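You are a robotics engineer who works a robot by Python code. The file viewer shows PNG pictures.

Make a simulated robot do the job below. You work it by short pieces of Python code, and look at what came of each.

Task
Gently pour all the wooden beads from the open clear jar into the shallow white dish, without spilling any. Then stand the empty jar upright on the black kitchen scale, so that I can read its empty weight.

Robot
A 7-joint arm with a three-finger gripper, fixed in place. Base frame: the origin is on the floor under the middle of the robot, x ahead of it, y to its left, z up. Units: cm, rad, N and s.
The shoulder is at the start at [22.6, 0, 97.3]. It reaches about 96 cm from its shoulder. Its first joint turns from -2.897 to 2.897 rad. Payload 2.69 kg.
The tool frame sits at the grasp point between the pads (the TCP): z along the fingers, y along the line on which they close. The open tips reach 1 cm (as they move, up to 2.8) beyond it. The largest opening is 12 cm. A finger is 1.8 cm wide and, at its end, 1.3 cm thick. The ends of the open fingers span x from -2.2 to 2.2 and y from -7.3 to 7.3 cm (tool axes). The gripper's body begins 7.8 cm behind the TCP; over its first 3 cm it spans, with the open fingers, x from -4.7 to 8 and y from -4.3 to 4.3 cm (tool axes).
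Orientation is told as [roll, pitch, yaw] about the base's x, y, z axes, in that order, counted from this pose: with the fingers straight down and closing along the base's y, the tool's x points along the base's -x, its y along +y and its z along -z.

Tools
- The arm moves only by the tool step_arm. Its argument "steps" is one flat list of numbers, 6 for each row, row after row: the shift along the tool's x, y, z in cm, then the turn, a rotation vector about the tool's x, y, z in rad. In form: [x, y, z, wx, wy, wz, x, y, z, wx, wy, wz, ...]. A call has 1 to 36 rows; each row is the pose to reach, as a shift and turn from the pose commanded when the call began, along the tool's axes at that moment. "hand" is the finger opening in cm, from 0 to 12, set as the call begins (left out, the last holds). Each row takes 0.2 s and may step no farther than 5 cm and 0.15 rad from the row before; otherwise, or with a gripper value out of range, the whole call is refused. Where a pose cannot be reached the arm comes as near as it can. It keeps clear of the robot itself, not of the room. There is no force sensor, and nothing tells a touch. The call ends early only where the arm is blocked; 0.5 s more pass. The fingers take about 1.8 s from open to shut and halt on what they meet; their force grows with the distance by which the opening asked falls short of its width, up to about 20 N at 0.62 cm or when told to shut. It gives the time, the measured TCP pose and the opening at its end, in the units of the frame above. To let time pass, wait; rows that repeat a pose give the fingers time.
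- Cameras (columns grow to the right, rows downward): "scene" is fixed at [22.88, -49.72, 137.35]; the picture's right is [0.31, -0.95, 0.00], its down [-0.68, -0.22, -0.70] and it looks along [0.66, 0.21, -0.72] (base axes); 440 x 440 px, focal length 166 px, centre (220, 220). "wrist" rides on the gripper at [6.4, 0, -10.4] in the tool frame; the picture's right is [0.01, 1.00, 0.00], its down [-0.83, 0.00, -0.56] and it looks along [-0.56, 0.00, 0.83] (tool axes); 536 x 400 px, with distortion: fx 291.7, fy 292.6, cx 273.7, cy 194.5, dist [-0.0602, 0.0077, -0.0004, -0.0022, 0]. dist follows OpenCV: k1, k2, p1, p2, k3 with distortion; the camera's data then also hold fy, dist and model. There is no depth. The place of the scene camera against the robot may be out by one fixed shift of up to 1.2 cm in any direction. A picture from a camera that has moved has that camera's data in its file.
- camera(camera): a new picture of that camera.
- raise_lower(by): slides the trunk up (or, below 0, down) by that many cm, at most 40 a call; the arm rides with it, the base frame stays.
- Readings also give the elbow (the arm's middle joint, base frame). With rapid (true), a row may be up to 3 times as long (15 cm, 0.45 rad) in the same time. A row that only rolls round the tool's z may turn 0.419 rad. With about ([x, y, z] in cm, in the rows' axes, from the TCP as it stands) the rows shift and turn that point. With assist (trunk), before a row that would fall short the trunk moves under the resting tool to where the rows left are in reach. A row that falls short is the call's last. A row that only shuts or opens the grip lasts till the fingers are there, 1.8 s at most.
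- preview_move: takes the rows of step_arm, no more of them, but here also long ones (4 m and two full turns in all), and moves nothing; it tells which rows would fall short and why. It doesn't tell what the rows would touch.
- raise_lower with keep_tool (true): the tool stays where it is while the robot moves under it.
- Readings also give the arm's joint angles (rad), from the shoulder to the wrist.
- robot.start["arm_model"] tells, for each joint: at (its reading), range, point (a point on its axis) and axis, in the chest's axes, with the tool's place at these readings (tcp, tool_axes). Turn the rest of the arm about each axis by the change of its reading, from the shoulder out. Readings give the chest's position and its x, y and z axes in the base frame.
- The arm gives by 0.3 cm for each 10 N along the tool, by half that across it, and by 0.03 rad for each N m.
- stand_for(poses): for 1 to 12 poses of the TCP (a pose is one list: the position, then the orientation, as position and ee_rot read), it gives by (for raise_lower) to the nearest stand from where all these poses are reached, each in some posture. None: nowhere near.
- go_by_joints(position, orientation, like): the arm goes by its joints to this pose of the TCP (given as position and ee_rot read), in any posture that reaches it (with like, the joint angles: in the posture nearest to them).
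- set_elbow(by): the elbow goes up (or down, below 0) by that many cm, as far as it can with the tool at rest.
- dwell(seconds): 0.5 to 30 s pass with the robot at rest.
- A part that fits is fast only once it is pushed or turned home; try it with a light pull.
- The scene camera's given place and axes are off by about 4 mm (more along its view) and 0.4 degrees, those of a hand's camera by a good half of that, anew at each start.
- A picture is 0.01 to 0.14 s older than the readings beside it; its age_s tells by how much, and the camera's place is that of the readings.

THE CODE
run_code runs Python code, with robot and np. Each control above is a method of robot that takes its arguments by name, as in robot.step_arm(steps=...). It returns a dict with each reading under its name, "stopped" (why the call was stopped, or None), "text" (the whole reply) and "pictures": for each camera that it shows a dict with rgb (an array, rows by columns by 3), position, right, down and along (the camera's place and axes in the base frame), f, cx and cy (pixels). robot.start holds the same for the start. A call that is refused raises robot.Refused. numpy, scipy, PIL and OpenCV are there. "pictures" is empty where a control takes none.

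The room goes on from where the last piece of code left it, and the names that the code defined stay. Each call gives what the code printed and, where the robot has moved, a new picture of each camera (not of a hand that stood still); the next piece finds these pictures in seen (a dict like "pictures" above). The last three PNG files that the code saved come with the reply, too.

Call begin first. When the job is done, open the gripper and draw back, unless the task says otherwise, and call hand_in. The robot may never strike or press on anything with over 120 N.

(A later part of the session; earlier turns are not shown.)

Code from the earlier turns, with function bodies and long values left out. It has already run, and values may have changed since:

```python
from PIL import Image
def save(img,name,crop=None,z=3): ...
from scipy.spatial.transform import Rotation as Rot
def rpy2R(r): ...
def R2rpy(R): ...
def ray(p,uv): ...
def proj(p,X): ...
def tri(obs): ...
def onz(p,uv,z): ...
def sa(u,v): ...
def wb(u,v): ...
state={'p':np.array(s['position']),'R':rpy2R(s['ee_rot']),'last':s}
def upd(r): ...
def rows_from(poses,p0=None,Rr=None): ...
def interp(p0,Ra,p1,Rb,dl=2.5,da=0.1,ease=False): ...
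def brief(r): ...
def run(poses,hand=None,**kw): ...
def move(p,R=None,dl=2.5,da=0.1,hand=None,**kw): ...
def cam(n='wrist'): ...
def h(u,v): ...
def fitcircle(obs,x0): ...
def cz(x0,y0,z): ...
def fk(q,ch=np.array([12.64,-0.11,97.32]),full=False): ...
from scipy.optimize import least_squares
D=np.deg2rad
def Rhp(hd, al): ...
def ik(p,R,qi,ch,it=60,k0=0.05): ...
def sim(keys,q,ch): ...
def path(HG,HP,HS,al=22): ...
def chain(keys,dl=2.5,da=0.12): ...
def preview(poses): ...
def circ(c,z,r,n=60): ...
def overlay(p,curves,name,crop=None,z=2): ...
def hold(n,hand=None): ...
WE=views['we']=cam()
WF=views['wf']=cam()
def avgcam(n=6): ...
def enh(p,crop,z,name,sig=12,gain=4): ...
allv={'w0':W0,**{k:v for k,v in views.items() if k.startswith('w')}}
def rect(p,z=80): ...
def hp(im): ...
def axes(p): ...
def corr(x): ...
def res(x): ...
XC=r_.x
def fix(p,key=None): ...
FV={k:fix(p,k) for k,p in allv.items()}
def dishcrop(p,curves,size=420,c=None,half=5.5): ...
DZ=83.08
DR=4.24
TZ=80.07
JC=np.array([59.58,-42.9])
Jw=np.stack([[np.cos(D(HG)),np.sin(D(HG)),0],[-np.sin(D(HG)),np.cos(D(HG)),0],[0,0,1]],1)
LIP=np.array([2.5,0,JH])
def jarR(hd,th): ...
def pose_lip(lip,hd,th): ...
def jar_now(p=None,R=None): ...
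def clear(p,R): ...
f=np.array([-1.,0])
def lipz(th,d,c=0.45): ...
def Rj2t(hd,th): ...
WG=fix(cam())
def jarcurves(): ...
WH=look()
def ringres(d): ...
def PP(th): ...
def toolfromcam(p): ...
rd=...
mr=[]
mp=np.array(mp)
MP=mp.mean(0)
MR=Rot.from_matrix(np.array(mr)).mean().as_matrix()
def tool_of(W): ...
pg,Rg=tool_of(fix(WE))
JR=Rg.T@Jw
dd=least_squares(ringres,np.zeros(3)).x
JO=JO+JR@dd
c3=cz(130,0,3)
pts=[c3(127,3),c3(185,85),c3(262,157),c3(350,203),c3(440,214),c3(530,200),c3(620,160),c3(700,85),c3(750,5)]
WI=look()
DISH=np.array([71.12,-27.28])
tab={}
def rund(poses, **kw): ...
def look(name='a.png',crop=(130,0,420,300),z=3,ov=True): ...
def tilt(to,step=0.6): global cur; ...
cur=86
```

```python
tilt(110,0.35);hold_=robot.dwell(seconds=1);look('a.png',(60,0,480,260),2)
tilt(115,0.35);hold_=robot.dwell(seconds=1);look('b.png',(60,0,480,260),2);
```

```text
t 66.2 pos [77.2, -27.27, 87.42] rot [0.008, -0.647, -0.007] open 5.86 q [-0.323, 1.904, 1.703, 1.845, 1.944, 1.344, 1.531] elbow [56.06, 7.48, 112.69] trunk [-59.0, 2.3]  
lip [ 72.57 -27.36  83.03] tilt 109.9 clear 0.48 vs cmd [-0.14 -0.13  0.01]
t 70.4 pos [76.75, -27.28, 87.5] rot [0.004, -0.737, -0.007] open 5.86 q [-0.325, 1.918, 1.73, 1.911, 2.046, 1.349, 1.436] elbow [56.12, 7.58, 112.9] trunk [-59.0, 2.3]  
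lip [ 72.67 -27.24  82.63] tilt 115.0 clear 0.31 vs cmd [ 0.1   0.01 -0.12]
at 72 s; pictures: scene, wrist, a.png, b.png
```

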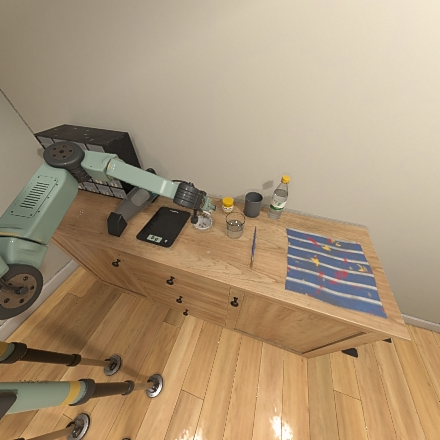

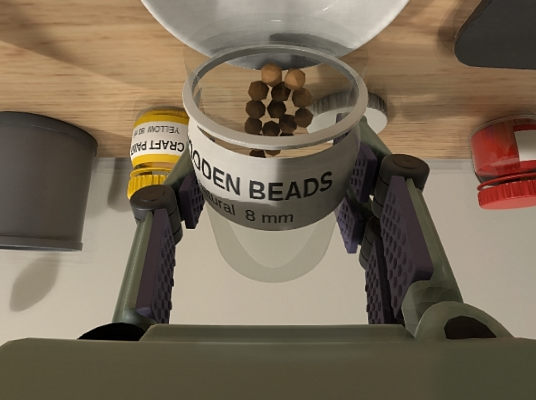

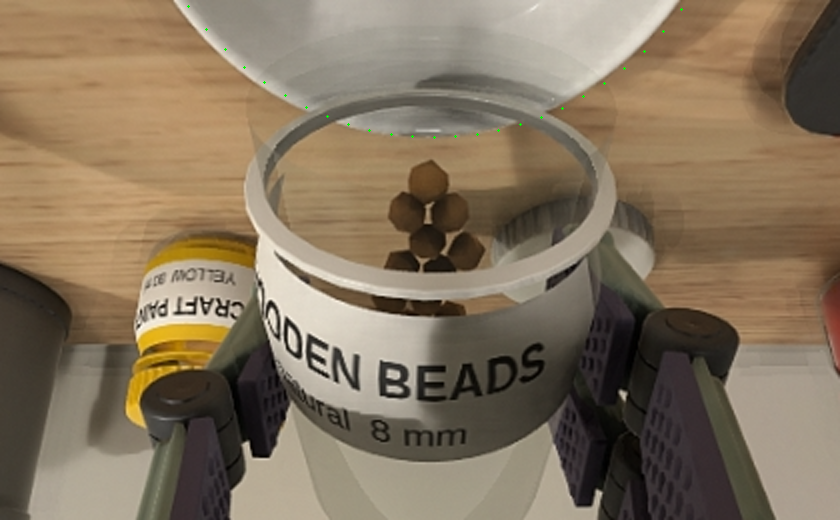

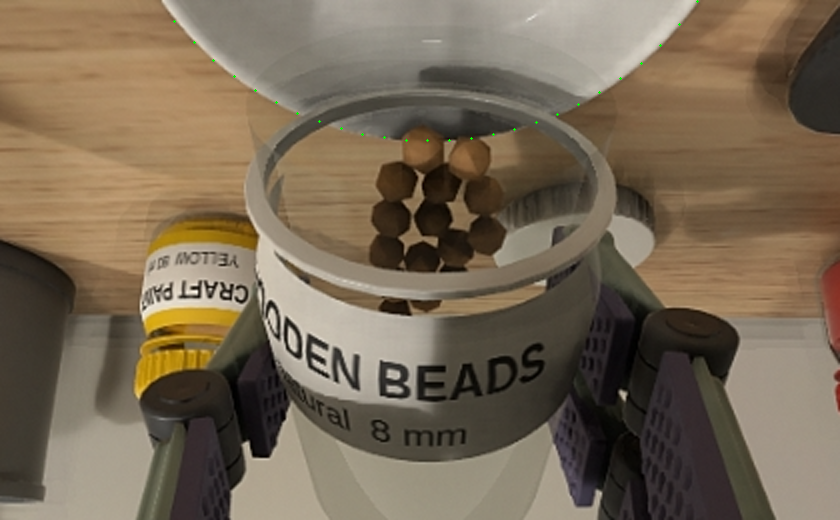

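```python
tilt(119,0.3);hold_=robot.dwell(seconds=1);look('a.png',(60,0,480,260),2)
tilt(123,0.3);hold_=robot.dwell(seconds=1);look('b.png',(60,0,480,260),2);
```

```text
t 74.6 pos [76.32, -27.28, 87.51] rot [0.012, -0.809, -0.013] open 5.86 q [-0.332, 1.873, 1.709, 1.967, 2.159, 1.419, 1.396] elbow [56.4, 7.7, 111.57] trunk [-59.0, 2.3]  
lip [ 72.47 -27.17  82.41] tilt 119.2 clear 0.31 vs cmd [-0.    0.1  -0.13]
t 78.5 pos [75.82, -27.32, 87.55] rot [0.003, -0.876, -0.008] open 5.86 q [-0.325, 1.878, 1.735, 2.011, 2.238, 1.44, 1.326] elbow [56.56, 7.93, 111.66] trunk [-59.0, 2.3]  
lip [ 72.39 -27.4   82.28] tilt 123.0 clear 0.40 vs cmd [ 0.06 -0.15 -0.02]
at 80 s; pictures: scene, wrist, a.png, b.png
```

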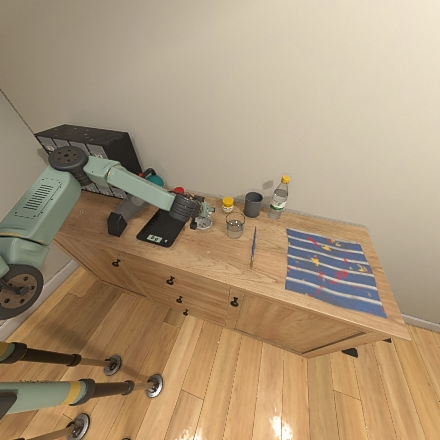

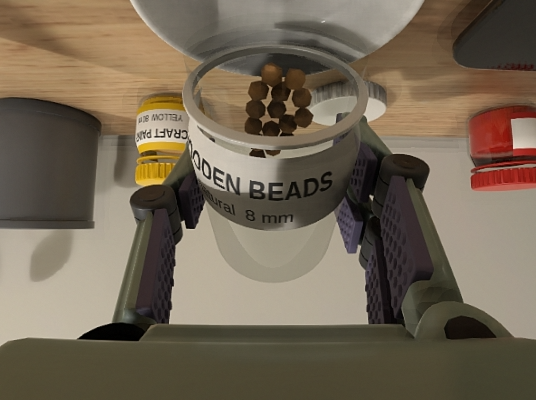

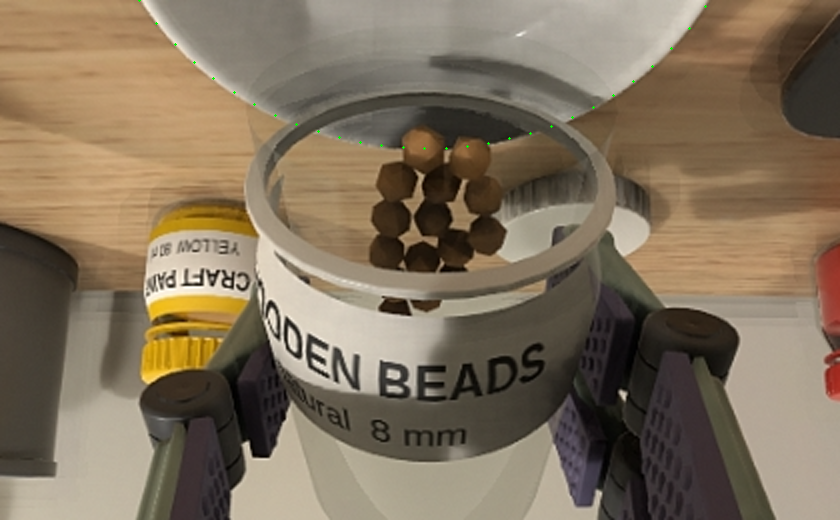

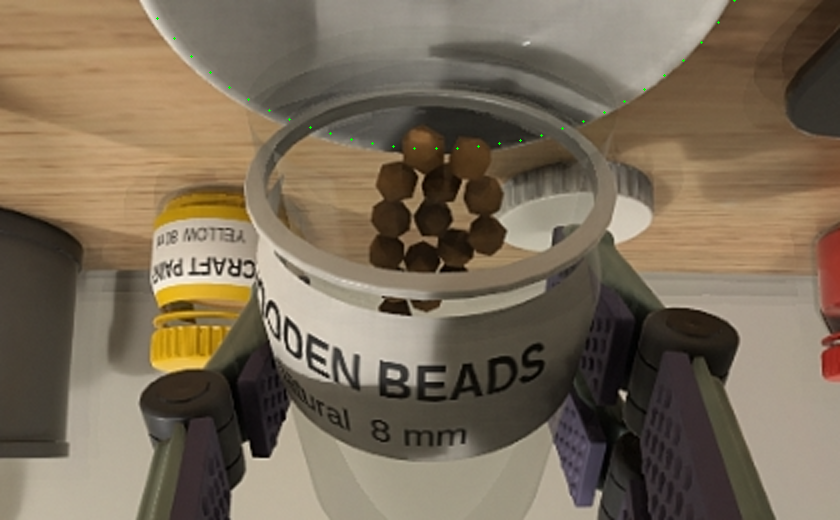

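```python
tilt(127,0.3);hold_=robot.dwell(seconds=1);look('a.png',(60,0,480,260),2)
tilt(131,0.3);hold_=robot.dwell(seconds=1);look('b.png',(60,0,480,260),2);
save(cam('scene')['rgb'],'c.png',(140,170,260,270),8)
```

```text
t 82.7 pos [75.32, -27.3, 87.45] rot [0.011, -0.947, -0.017] open 5.86 q [-0.312, 1.885, 1.768, 2.054, 2.32, 1.473, 1.262] elbow [56.53, 7.6, 111.72] trunk [-59.0, 2.3]  
lip [ 72.16 -27.23  81.97] tilt 127.1 clear 0.42 vs cmd [-0.06  0.01 -0.1 ]
t 87.2 pos [74.93, -27.31, 87.69] rot [0.008, -1.022, -0.011] open 5.86 q [-0.298, 1.89, 1.801, 2.091, 2.403, 1.511, 1.199] elbow [56.55, 6.91, 111.88] trunk [-59.0, 2.3]  
lip [ 72.27 -27.36  81.9 ] tilt 131.4 clear 0.54 vs cmd [ 0.12 -0.1  -0.13]
at 88 s; pictures: scene, wrist, a.png, b.png, c.png
```

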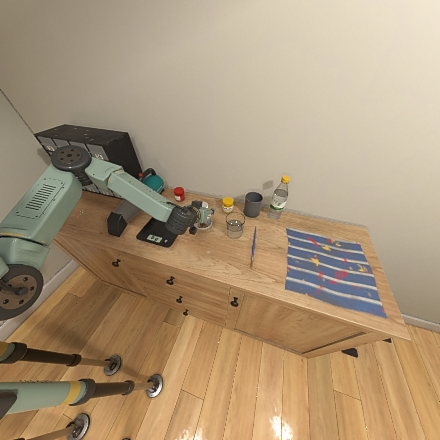

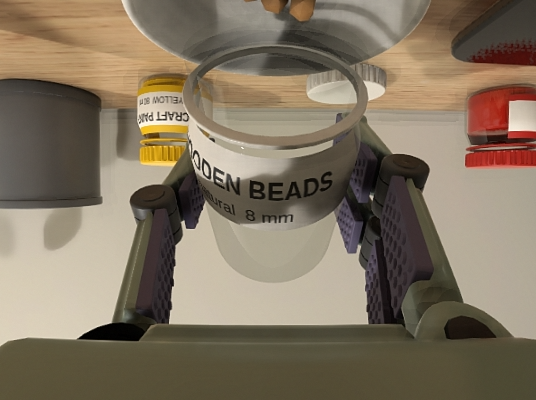

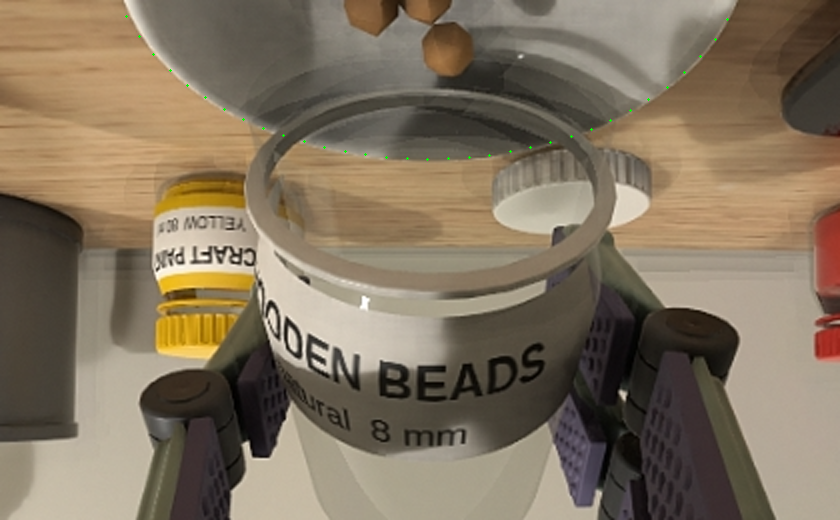

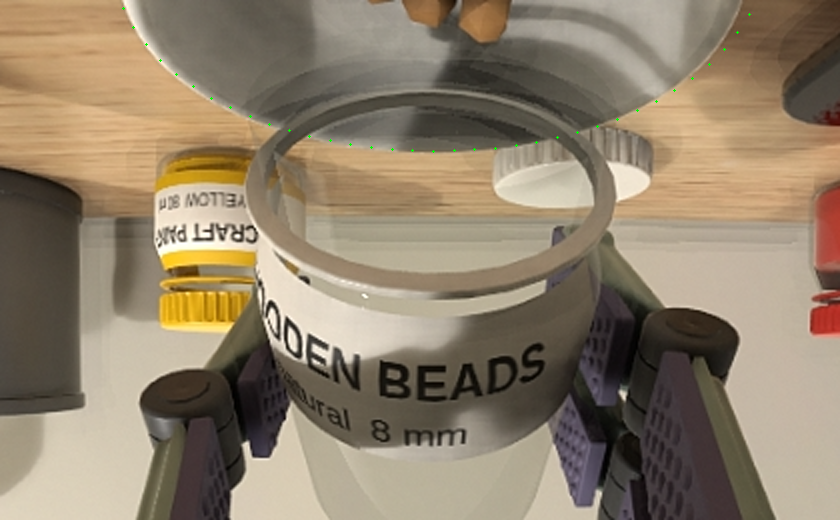

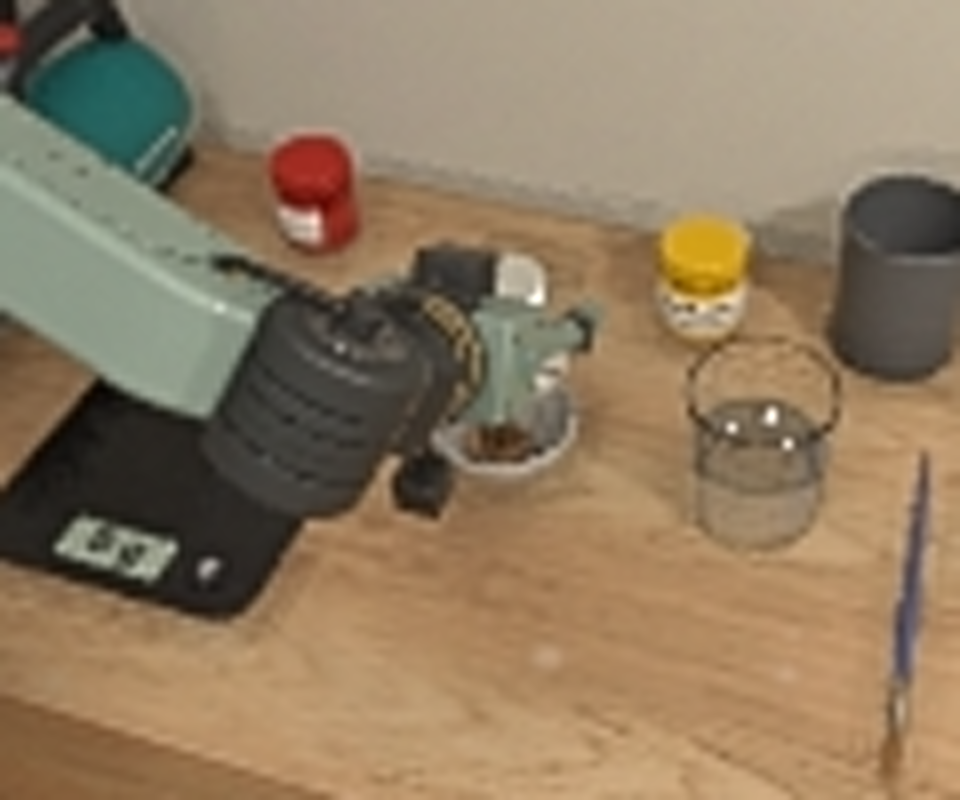

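```python
tilt(137,0.6);hold_=robot.dwell(seconds=1.5);look('a.png',(60,0,480,300),2)
kk=[pose_lip(np.r_[DISH-1.0*f,84.5],180,130),pose_lip(np.r_[DISH-1.2*f,86],180,105),pose_lip(np.r_[DISH-1.5*f,88.5],180,80),(np.array([77.5,-27.4,95.]),Rj2t(180,52))]
rund(chain(kk,0.8,0.06))
WJ=look('b.png',(130,0,420,300),3,False)
```

```text
t 90.5 pos [74.26, -27.16, 87.88] rot [0.01, -1.121, -0.014] open 5.86 q [-0.276, 1.895, 1.852, 2.136, 2.508, 1.573, 1.124] elbow [56.71, 6.12, 111.84] trunk [-59.0, 2.3]  
lip [ 72.15 -27.15  81.93] tilt 137.1 clear 0.94 vs cmd [ 0.01  0.09 -0.12]
t 98.1 pos [77.48, -27.36, 94.92] rot [0.003, 0.358, -0.001] open 5.86 q [0.087, 1.819, 1.604, 0.627, 1.138, 2.014, 2.334] elbow [57.2, -6.33, 109.95] trunk [-59.0, 2.3]  
lip [ 71.29 -27.32  96.62] tilt 52.2 clear 9.00 vs cmd [-0.03  0.05  0.06]
at 98 s; pictures: scene, wrist, a.png, b.png
```

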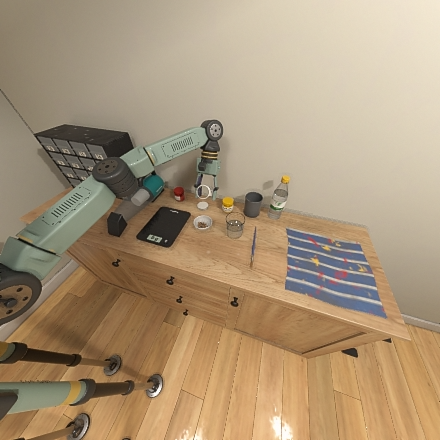

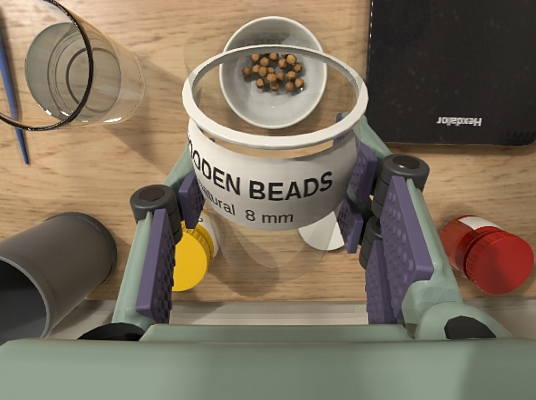

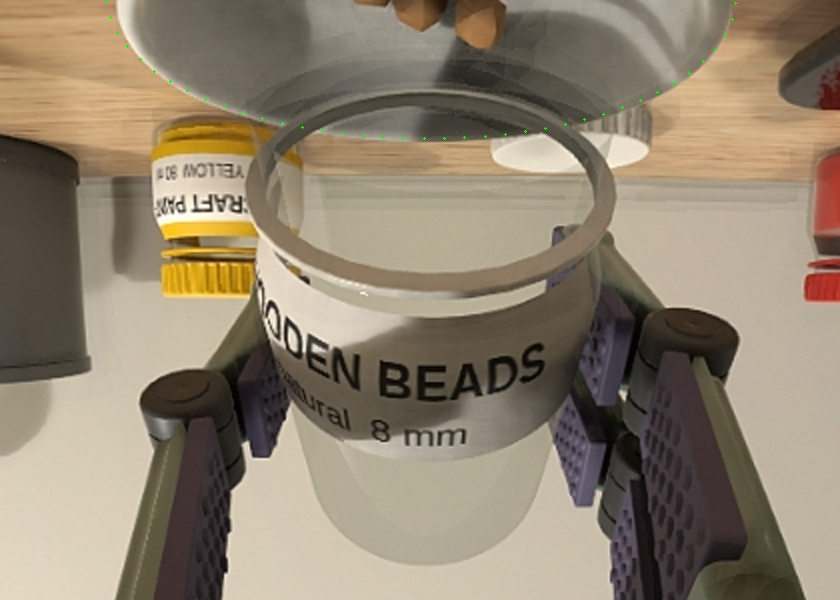

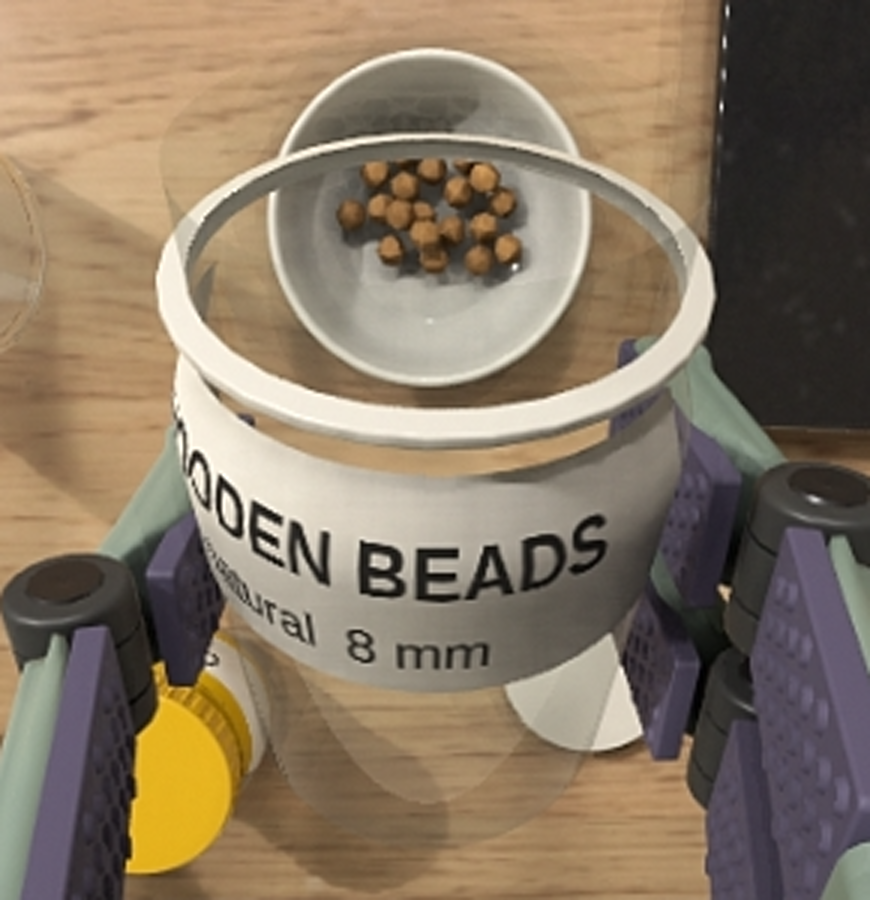

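```python
rund(chain([(np.array([75.3,-27.4,94.]),Rj2t(180,54))],0.8,0.04))
WK=look('a.png',(225,45,325,145),9,False)
rund(chain([(np.array([64,-25,97.]),Rj2t(180,54))],1.5,0.04))
WL=look('b.png',(0,0,536,400),2,False)
im=np.hstack([overlay(p,[],None,(150,20,400,300),2) for p in (WF,WL)]);Image.fromarray(im).save('c.png')
```

```text
t 99.2 pos [75.17, -27.34, 93.88] rot [-0.001, 0.327, -0.001] open 5.86 q [-0.044, 1.819, 1.566, 0.915, 1.11, 1.923, 2.189] elbow [57.6, -2.06, 110.05] trunk [-59.0, 2.3]  
lip [ 69.05 -27.19  95.27] tilt 54.2 clear 9.00 vs cmd [-0.02  0.19 -0.09]
t 101.2 pos [63.97, -24.95, 96.77] rot [-0.001, 0.327, -0.002] open 5.86 q [-0.312, 1.881, 1.44, 1.487, 0.955, 1.826, 1.861] elbow [56.3, 7.26, 112.55] trunk [-59.0, 2.3]  
lip [ 57.84 -24.92  98.16] tilt 54.1 clear 9.00 vs cmd [ 0.07  0.04 -0.2 ]
at 101 s; pictures: scene, wrist, a.png, b.png, c.png
```

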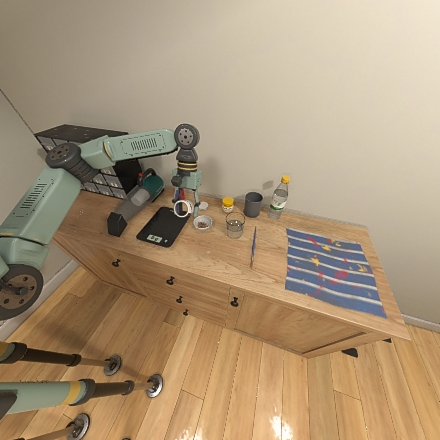

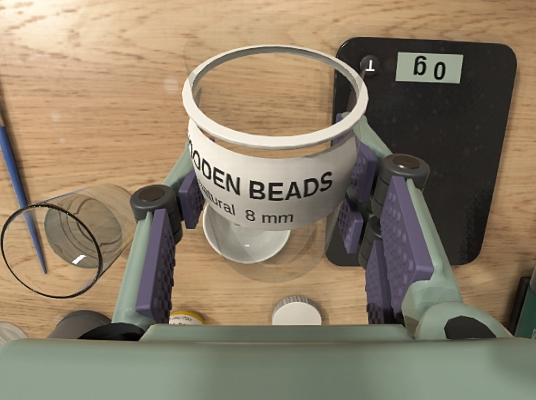

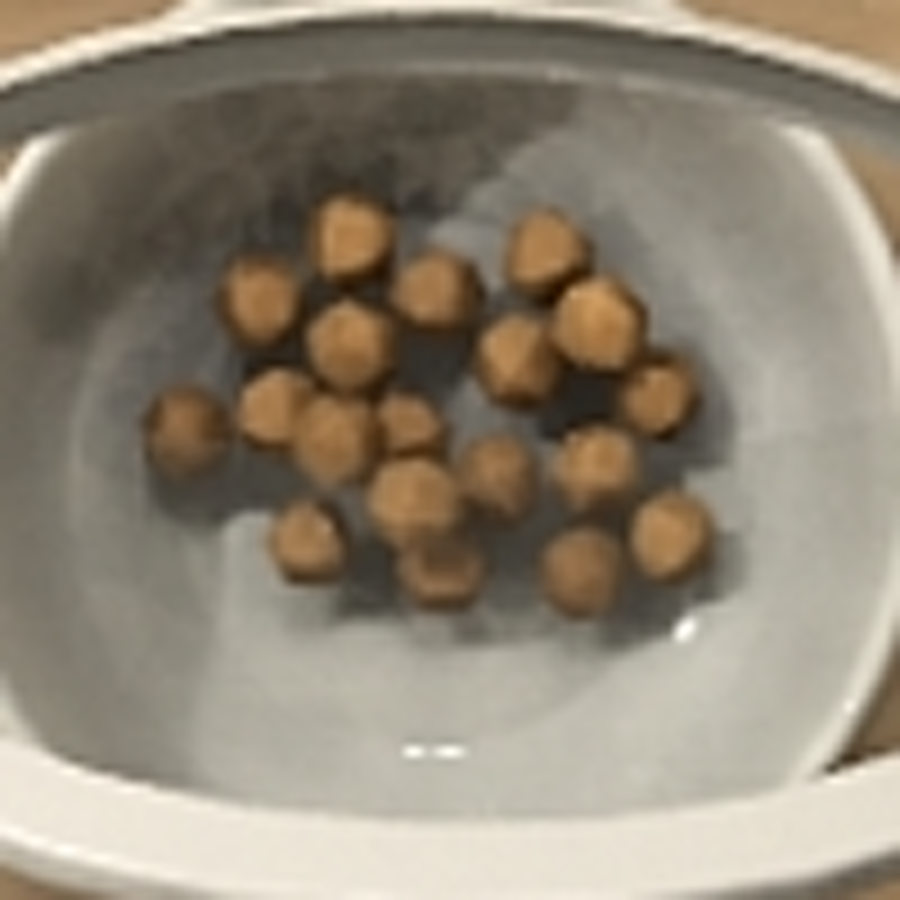

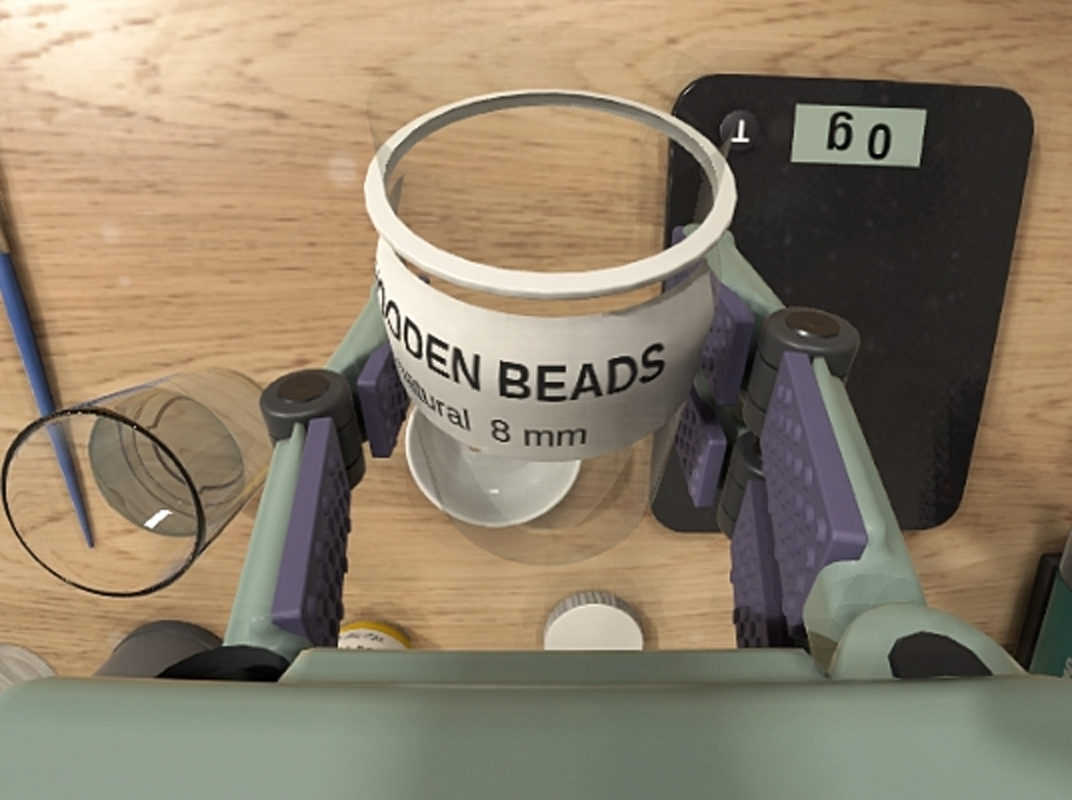

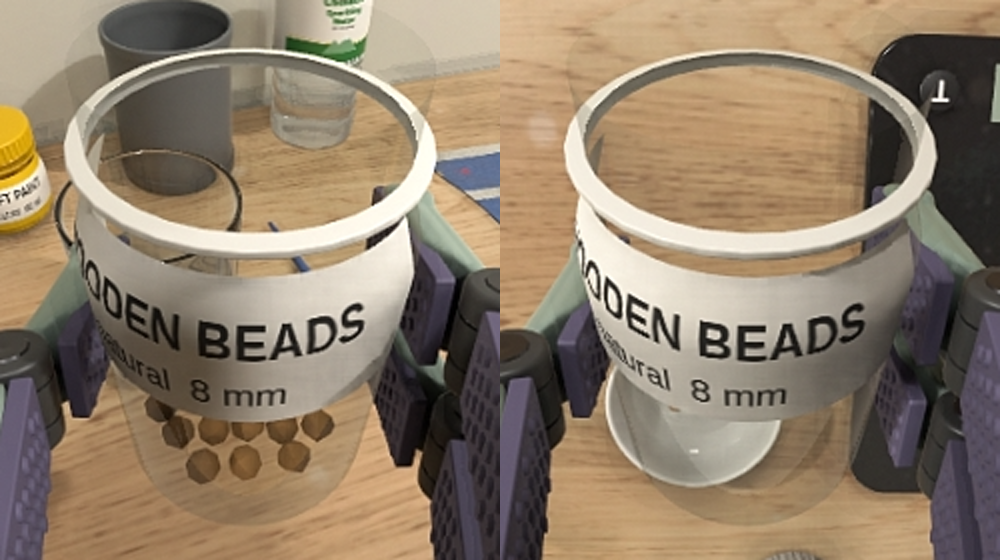

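```python
print('T',tri([(FV['w3'],h(756,208)),(FV['w5'],h(474,451)),(WG,h(805,62)),(WL,h(740,131)),(FV['w0'],wb(763,244))]))
print('disp c1',tri([(FV['w3'],h(802,186)),(FV['w5'],h(495,476)),(WG,h(859,38)),(WL,h(795,104)),(FV['w0'],wb(811,225))]))
print('disp c2',tri([(FV['w3'],h(914,237)),(FV['w5'],h(464,535)),(WG,h(986,102)),(WL,h(920,167)),(FV['w0'],wb(918,263))]))
print('logo',tri([(FV['w4'],(403.5,260.5)),(FV['w5'],h(246,502)),(WJ,(460,121.5)),(FV['w0'],wb(812,462))]))
def rectc(z): 
    c=np.array([[54.6,-19.6],[54.6,-3],[76,-3],[76,-19.6],[54.6,-19.6]]);P=np.vstack([np.linspace(c[i],c[i+1],30) for i in range(4)]);return np.c_[P,np.full(len(P),z)]
overlay(WL,[rectc(81.8)],'a.png',None,2)
qn=np.array(state['last']['joint angles'])
for cz_ in (101.3,103.4):
  for HS in (10,20,30,45):
    print('HS',HS,cz_)
    ch=np.array([12.64,-.11,cz_])
    q=qn
    import io,contextlib
    with contextlib.redirect_stdout(io.StringIO()):
        q=sim([('a',[62,-22,97],Rj2t(-90,54)),('a',[62,-18,97],Rj2t(HS,54))],qn,ch)
    sim([('over',[67,-11.4,90],Rj2t(HS,0)),('down',[67,-11.4,85.8],Rj2t(HS,0)),('back',np.r_[np.array([67,-11.4])-6*np.array([np.cos(D(HS)),np.sin(D(HS))]),87.5],Rj2t(HS,5))],q,ch)
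```

```text
T (array([ 56.93, -16.48,  81.9 ]), [0.02, 0.06, 0.06, 0.06, 0.09])
disp c1 (array([ 55.72, -14.05,  81.75]), [0.02, 0.19, 0.11, 0.06, 0.11])
disp c2 (array([58.2 , -7.94, 81.82]), [0.09, 0.03, 0.04, 0.04, 0.07])
logo (array([ 74.49, -11.05,  81.83]), [0.11, 0.16, 0.21, 0.09])
HS 10 101.3
over       [-0.58  1.96  1.88  2.56  2.63  1.86 -2.23] margin 0.00 err 0.000 elbow [ 52.64  15.54 114.09] wrist [ 44.86 -15.35  96.95]
down       [-0.51  1.9   2.03  2.53  2.74  1.89 -2.29] margin 0.01 err 0.000 elbow [ 54.29  14.05 111.6 ] wrist [ 44.86 -15.35  92.75]
back       [-0.48  1.92  1.89  2.57  2.51  2.   -2.35] margin 0.00 err 0.151 elbow [ 54.57  12.57 112.61] wrist [ 42.93 -17.55  96.31]
HS 20 101.3
over       [-0.43  2.02  1.91  2.47  2.41  1.97 -2.38] margin 0.04 err 0.000 elbow [ 53.98  10.65 115.81] wrist [ 45.88 -19.13  96.95]
down       [-0.36  1.96  2.05  2.44  2.49  1.98 -2.46] margin 0.02 err 0.000 elbow [ 55.51   9.03 113.3 ] wrist [ 45.88 -19.13  92.75]
back       [-0.28  2.03  1.94  2.54  2.22  2.01 -2.58] margin 0.00 err 0.002 elbow [ 55.05   5.76 116.24] wrist [ 40.89 -20.95  96.38]
HS 30 101.3
over       [-0.3   2.08  1.97  2.36  2.19  2.01 -2.53] margin 0.00 err 0.002 elbow [ 54.32   6.26 117.55] wrist [ 47.54 -22.68  96.95]
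down       [-0.23  2.01  2.09  2.34  2.24  2.01 -2.61] margin 0.00 err 0.001 elbow [ 55.74   4.53 115.12] wrist [ 47.55 -22.68  92.75]
back       [-0.15  2.08  1.99  2.4   2.    2.01 -2.7 ] margin 0.00 err 0.001 elbow [ 54.85   1.36 117.69] wrist [ 42.95 -25.34  96.39]
HS 45 101.3
over       [-0.13  2.15  2.08  2.18  1.89  2.01 -2.67] margin 0.00 err 0.003 elbow [ 53.9    0.83 119.48] wrist [ 51.13 -27.33  96.95]
down       [-0.08  2.06  2.17  2.15  1.93  2.01 -2.74] margin 0.00 err 0.001 elbow [ 55.43  -0.44 116.56] wrist [ 51.13 -27.33  92.75]
back       [-0.    2.11  2.07  2.17  1.75  2.01 -2.78] margin 0.00 err 0.001 elbow [ 54.43  -3.18 118.28] wrist [ 47.38 -31.09  96.39]
HS 10 103.4
over       [-0.54  1.94  1.96  2.55  2.68  1.87 -2.27] margin 0.01 err 0.000 elbow [ 53.46  14.62 115.29] wrist [ 44.86 -15.35  96.95]
down       [-0.47  1.89  2.11  2.51  2.77  1.9  -2.34] margin 0.03 err 0.000 elbow [ 55.02  12.98 112.81] wrist [ 44.86 -15.35  92.75]
back       [-0.43  1.9   1.98  2.57  2.56  2.   -2.4 ] margin 0.00 err 0.127 elbow [ 55.31  11.42 113.78] wrist [ 42.38 -17.37  96.1 ]
HS 20 103.4
over       [-0.39  1.99  1.99  2.46  2.45  1.97 -2.43] margin 0.04 err 0.000 elbow [ 54.73   9.71 116.9 ] wrist [ 45.88 -19.13  96.95]
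down       [-0.33  1.93  2.12  2.42  2.52  1.98 -2.5 ] margin 0.02 err 0.000 elbow [ 56.15   8.01 114.34] wrist [ 45.88 -19.13  92.75]
back       [-0.24  2.01  2.02  2.52  2.25  2.01 -2.62] margin 0.00 err 0.002 elbow [ 55.75   4.67 117.15] wrist [ 40.89 -20.95  96.39]
HS 30 103.4
over       [-0.26  2.05  2.03  2.35  2.22  2.01 -2.57] margin 0.00 err 0.002 elbow [ 55.05   5.4  118.47] wrist [ 47.54 -22.68  96.95]
down       [-0.2   1.98  2.15  2.32  2.27  2.01 -2.64] margin 0.00 err 0.000 elbow [ 56.37   3.67 115.9 ] wrist [ 47.55 -22.68  92.75]
back       [-0.11  2.04  2.05  2.39  2.03  2.01 -2.74] margin 0.00 err 0.001 elbow [ 55.56   0.47 118.37] wrist [ 42.95 -25.34  96.39]
HS 45 103.4
over       [-0.1   2.11  2.12  2.17  1.91  2.01 -2.71] margin 0.00 err 0.002 elbow [ 54.7    0.2  120.14] wrist [ 51.13 -27.33  96.95]
down       [-0.05  2.02  2.21  2.14  1.95  2.   -2.77] margin 0.00 err 0.000 elbow [ 56.07  -1.11 117.16] wrist [ 51.13 -27.33  92.75]
back       [ 0.02  2.06  2.11  2.16  1.77  2.01 -2.82] margin 0.00 err 0.000 elbow [ 55.16  -3.79 118.8 ] wrist [ 47.38 -31.09  96.39]
at 101 s; pictures: a.png
```

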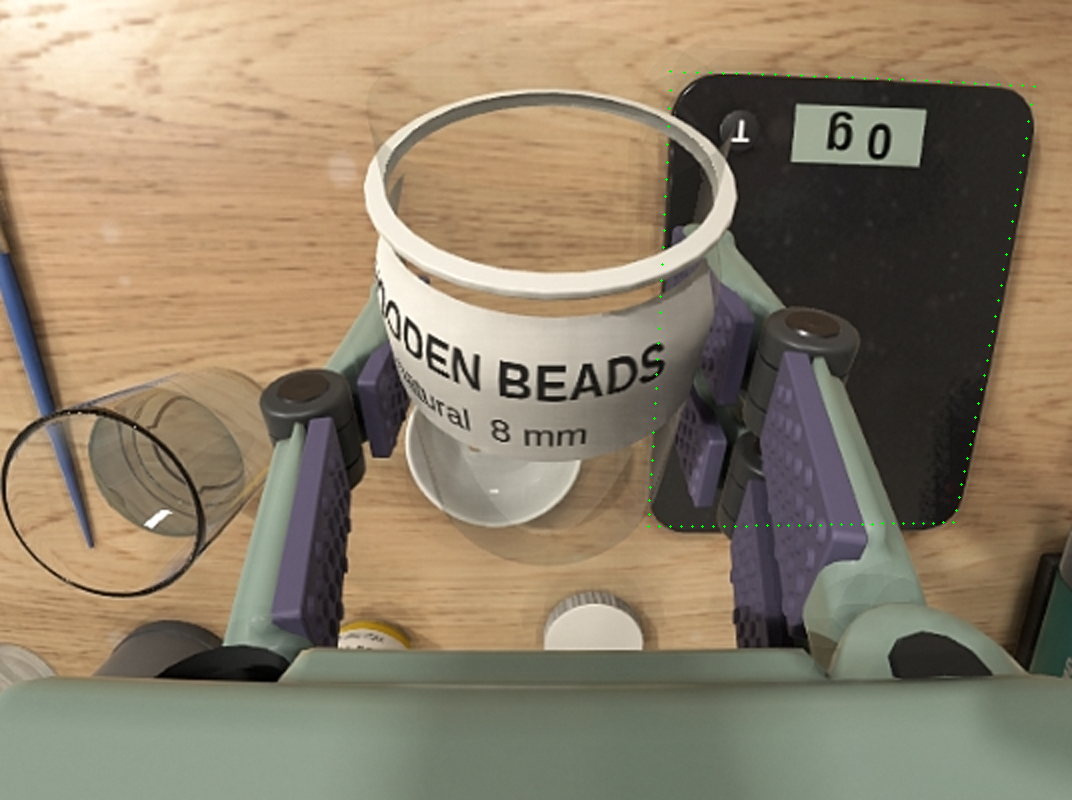

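```python
r=upd(robot.raise_lower(by=2));brief(r)
SC=np.array([66.8,-11.2]);SZ=81.8;HS=25
def pose_base(b,hd,th=0):
    R=Rj2t(hd,th);return np.array(b)-R@JO,R
k1=[([63,-24,98],Rj2t(-135,54)),([62,-22,98],Rj2t(-90,54)),([62,-20,98],Rj2t(-35,54)),([63,-17,97],Rj2t(HS,50))]
k2=[([65,-14,94],Rj2t(HS,20)),pose_base(np.r_[SC,SZ+3],HS)]
k3=[pose_base(np.r_[SC,SZ],HS)]
preview(chain(k1+k2+k3,5,0.25))
```

```text
t 102.1 pos [64.05, -24.91, 98.73] rot [-0.001, 0.328, -0.002] open 5.86 q [-0.311, 1.873, 1.436, 1.491, 0.962, 1.826, 1.857] elbow [56.36, 7.28, 114.61] trunk [-61.0, 0.3]  
would fall short: row 15, 16, 17, 18, 19, 20, 21, 22, 23 (row 15: joint 6, 7 at its end (1 is at the shoulder); short by 0.3 cm and 1.798 rad; another posture of the arm reaches the last pose; with assist the robot looks for a place from which the rows are in reach)
at 102 s; pictures: scene, wrist
```

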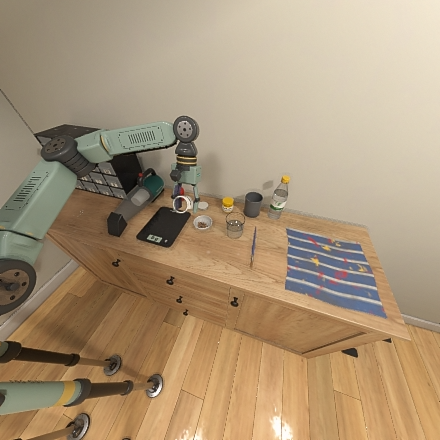

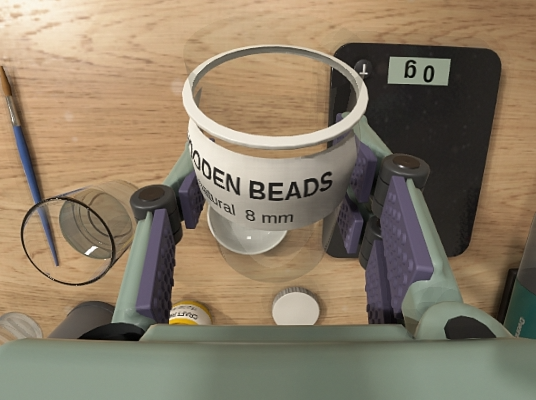

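```python
preview(chain(k1[:3],5,0.25))
r=run(chain(k1[:3],2,0.1))
preview(chain(k1[3:]+k2+k3,3,0.15))
```

```text
every row is in reach
t 107.8 pos [62.04, -20.08, 98.06] rot [-0.004, 0.332, 2.528] open 5.86 q [-0.717, 1.89, 1.241, 2.154, 1.386, 1.45, -0.901] elbow [50.15, 19.69, 115.7] trunk [-61.0, 0.3]  
every row is in reach
at 108 s; pictures: scene, wrist
```

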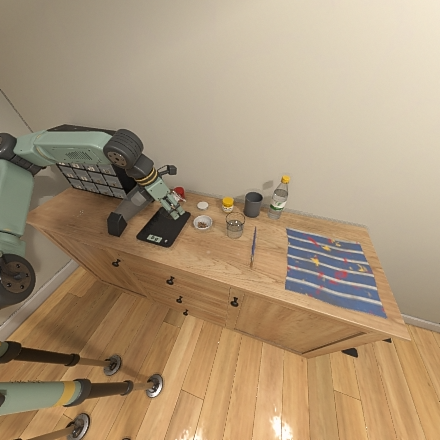

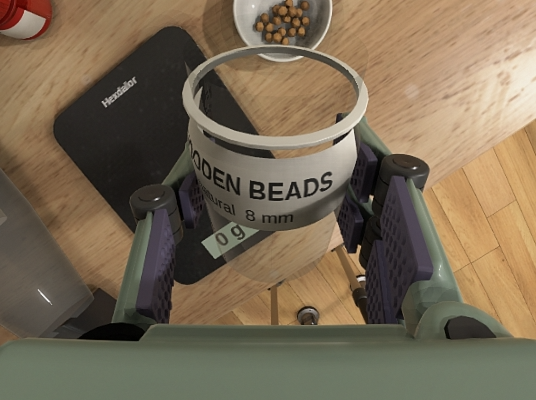

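```python
r=run(chain(k1[3:]+k2,1.5,0.08))
WM=fix(cam());pt,Rt=tool_of(WM)
for p_,R_ in ((pt,Rt),(state['p'],state['R'])):
    o,Rj=jar_now(p_,R_);print('jar base',o,'axis',np.round(Rj[:,2],4).tolist())
overlay(WM,[rectc(81.8),circ(SC,SZ,3)],'a.png',None,2)
save(cam('scene')['rgb'],'b.png',(100,160,240,280),7)
```

```text
t 113.4 pos [66.56, -10.98, 88.78] rot [-0.026, 1.276, -2.728] open 5.86 q [-0.3, 2.011, 2.049, 2.409, 2.339, 2.004, -2.534] elbow [54.95, 6.99, 117.27] trunk [-61.0, 0.3]  
jar base [ 66.68 -11.07  84.79] axis [-0.0032, -0.0064, 1.0]
jar base [ 66.62 -10.95  84.83] axis [-0.0022, -0.0069, 1.0]
at 113 s; pictures: scene, wrist, a.png, b.png
```

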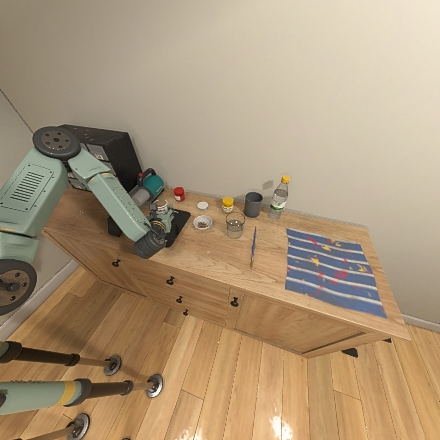

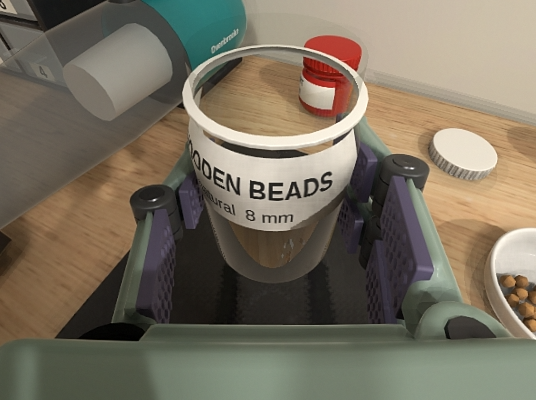

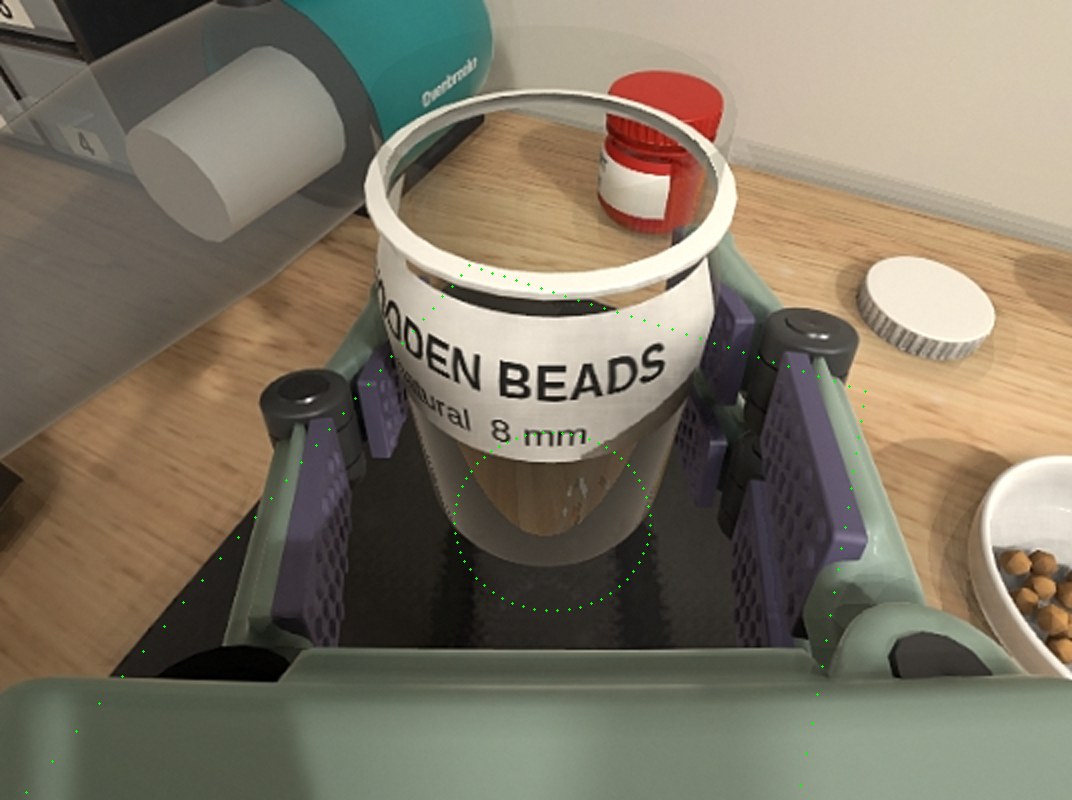

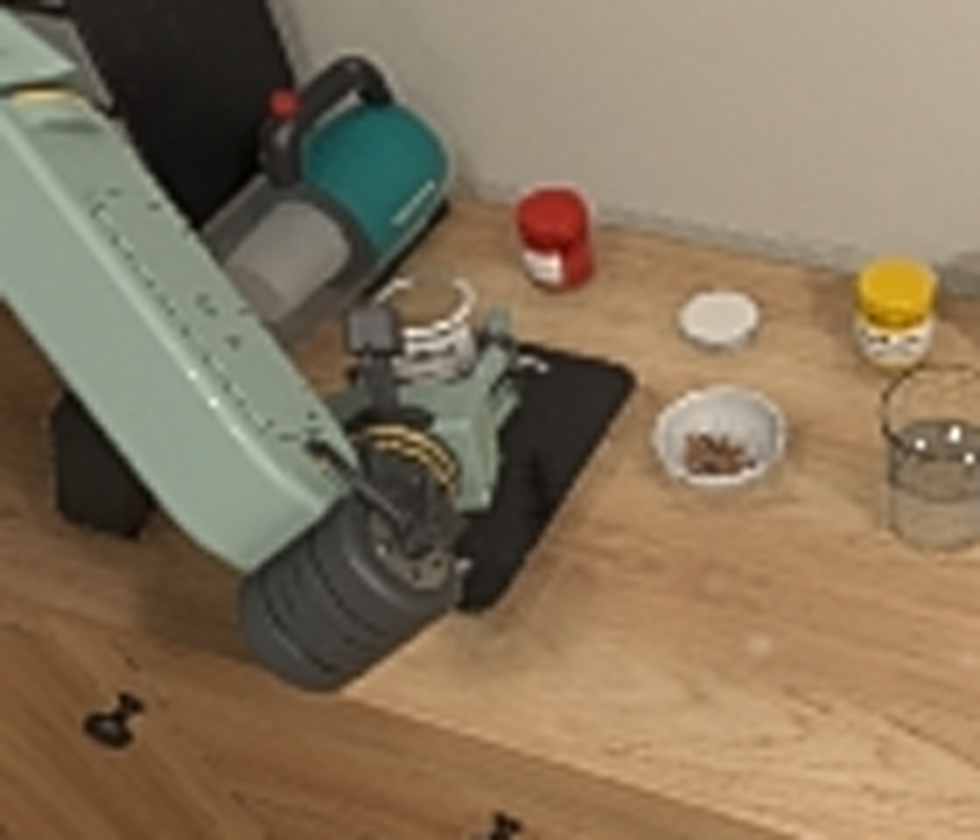

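```python
state['p']=(state['p']+pt)/2
state['R']=Rot.from_matrix(np.array([state['R'],Rt])).mean().as_matrix()
rund(chain([pose_base(np.r_[SC,SZ+0.5],HS)],0.4,0.01))
def base():
    W=fix(cam());o,Rj=jar_now(*tool_of(W));r=state['last'];o2,R2=jar_now(np.array(r['position']),rpy2R(r['ee_rot']))
    print('base',o,o2,np.round(Rj[:,2],4).tolist(),np.round(R2[:,2],4).tolist());return W
A=base()
rund(chain([pose_base(np.r_[SC,SZ-0.03],HS)],0.1,0.01))
B=base()
im=np.hstack([overlay(p,[],None,(150,20,400,320),2) for p in (A,B)]);Image.fromarray(im).save('a.png')
save(cam('scene')['rgb'],'b.png',(100,160,240,280),7)
```

```text
t 115.1 pos [66.77, -11.42, 86.23] rot [-0.002, 1.272, -2.702] open 5.86 q [-0.269, 1.955, 2.112, 2.381, 2.386, 2.014, -2.567] elbow [56.31, 6.18, 115.39] trunk [-61.0, 0.3]  
base [ 66.78 -11.28  82.34] [ 66.83 -11.43  82.28] [-0.0025, 0.001, 1.0] [-0.0015, 0.0011, 1.0]
t 116.4 pos [66.89, -11.23, 85.83] rot [0.0, 1.272, -2.7] open 5.86 q [-0.265, 1.946, 2.122, 2.377, 2.395, 2.016, -2.573] elbow [56.53, 5.96, 114.91] trunk [-61.0, 0.3]  
base [ 66.73 -11.37  81.8 ] [ 66.95 -11.24  81.88] [-0.0023, 0.0005, 1.0] [-0.0017, 0.0017, 1.0]
at 116 s; pictures: scene, wrist, a.png, b.png
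```

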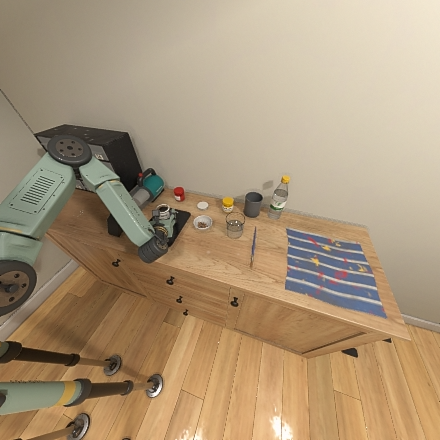

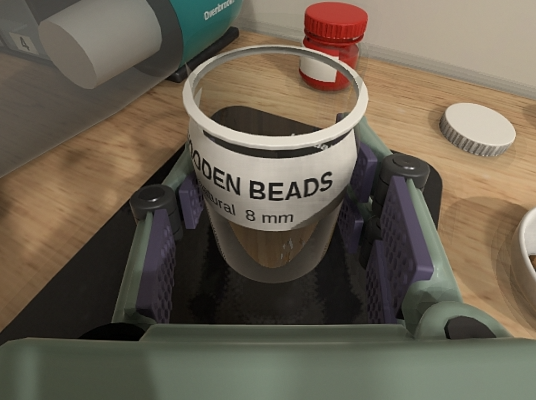

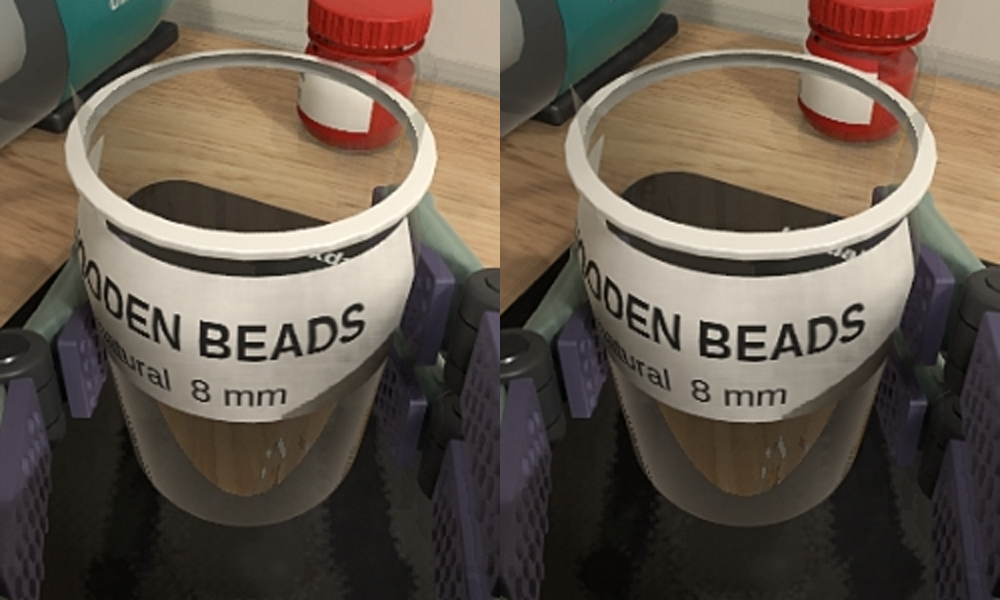

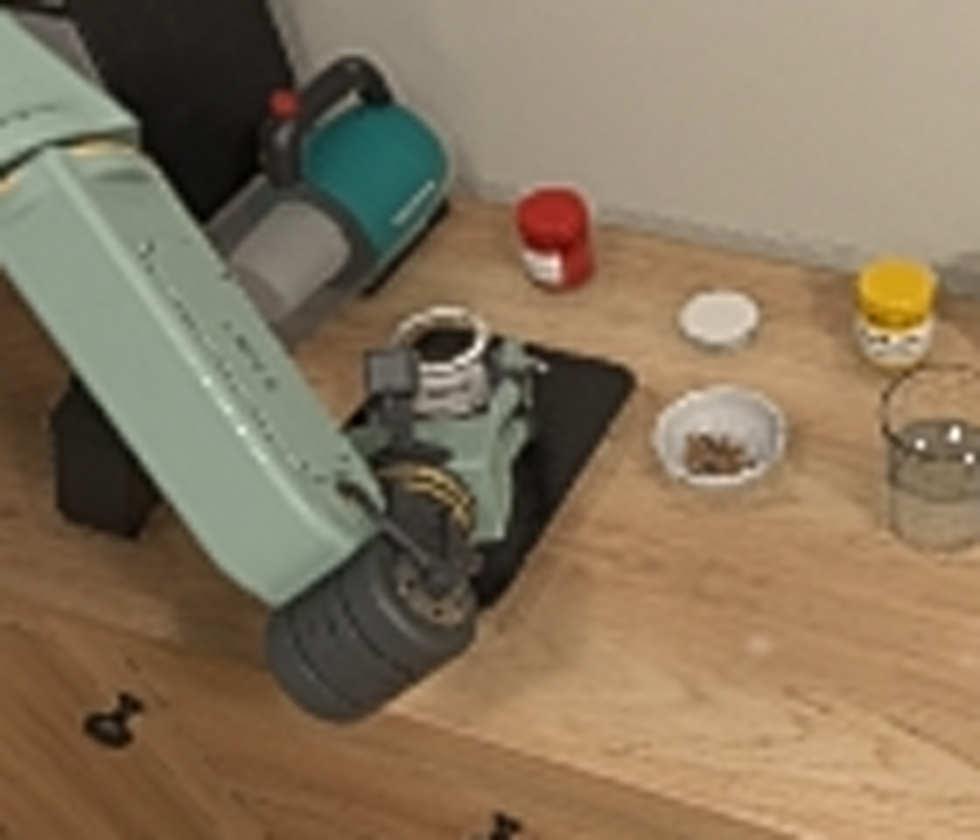

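```python
rund(chain([pose_base(np.r_[SC,SZ-0.13],HS)],0.05,0.01))
A=base()
rund([(state['p'],state['R'])]*3,hand=6.6)
B=cam()
rund([(state['p'],state['R'])]*3,hand=10.5)
C=cam()
im=np.hstack([overlay(p,[],None,(160,20,390,320),2) for p in (A,B,C)]);Image.fromarray(im).save('a.png')
gs=np.array([np.cos(D(HS)),np.sin(D(HS)),0]);P0=state['p'].copy()
kr=[(P0-1.0*gs+[0,0,3],Rj2t(HS,3)),(P0-3*gs+[0,0,9],Rj2t(HS,15)),(P0-7*gs+[0,0,14],Rj2t(HS,40))]
preview(chain(kr,1.5,0.08))
```

```text
t 117.1 pos [66.76, -11.31, 85.9] rot [0.0, 1.274, -2.7] open 5.86 q [-0.262, 1.943, 2.122, 2.374, 2.395, 2.016, -2.573] elbow [56.28, 5.82, 114.77] trunk [-61.0, 0.3]  
base [ 66.93 -11.25  81.71] [ 66.83 -11.31  81.95] [-0.0041, -0.0001, 1.0] [-0.0035, 0.0008, 1.0]
t 118.1 pos [66.88, -11.3, 85.57] rot [-0.005, 1.266, -2.703] open 6.55 q [-0.265, 1.943, 2.119, 2.374, 2.389, 2.009, -2.569] elbow [56.44, 6.2, 114.57] trunk [-61.0, 0.3]  
t 119.5 pos [66.89, -11.3, 85.57] rot [-0.005, 1.266, -2.703] open 10.45 q [-0.265, 1.943, 2.119, 2.374, 2.389, 2.009, -2.569] elbow [56.44, 6.2, 114.57] trunk [-61.0, 0.3]  
every row is in reach
at 120 s; pictures: scene, wrist, a.png
```

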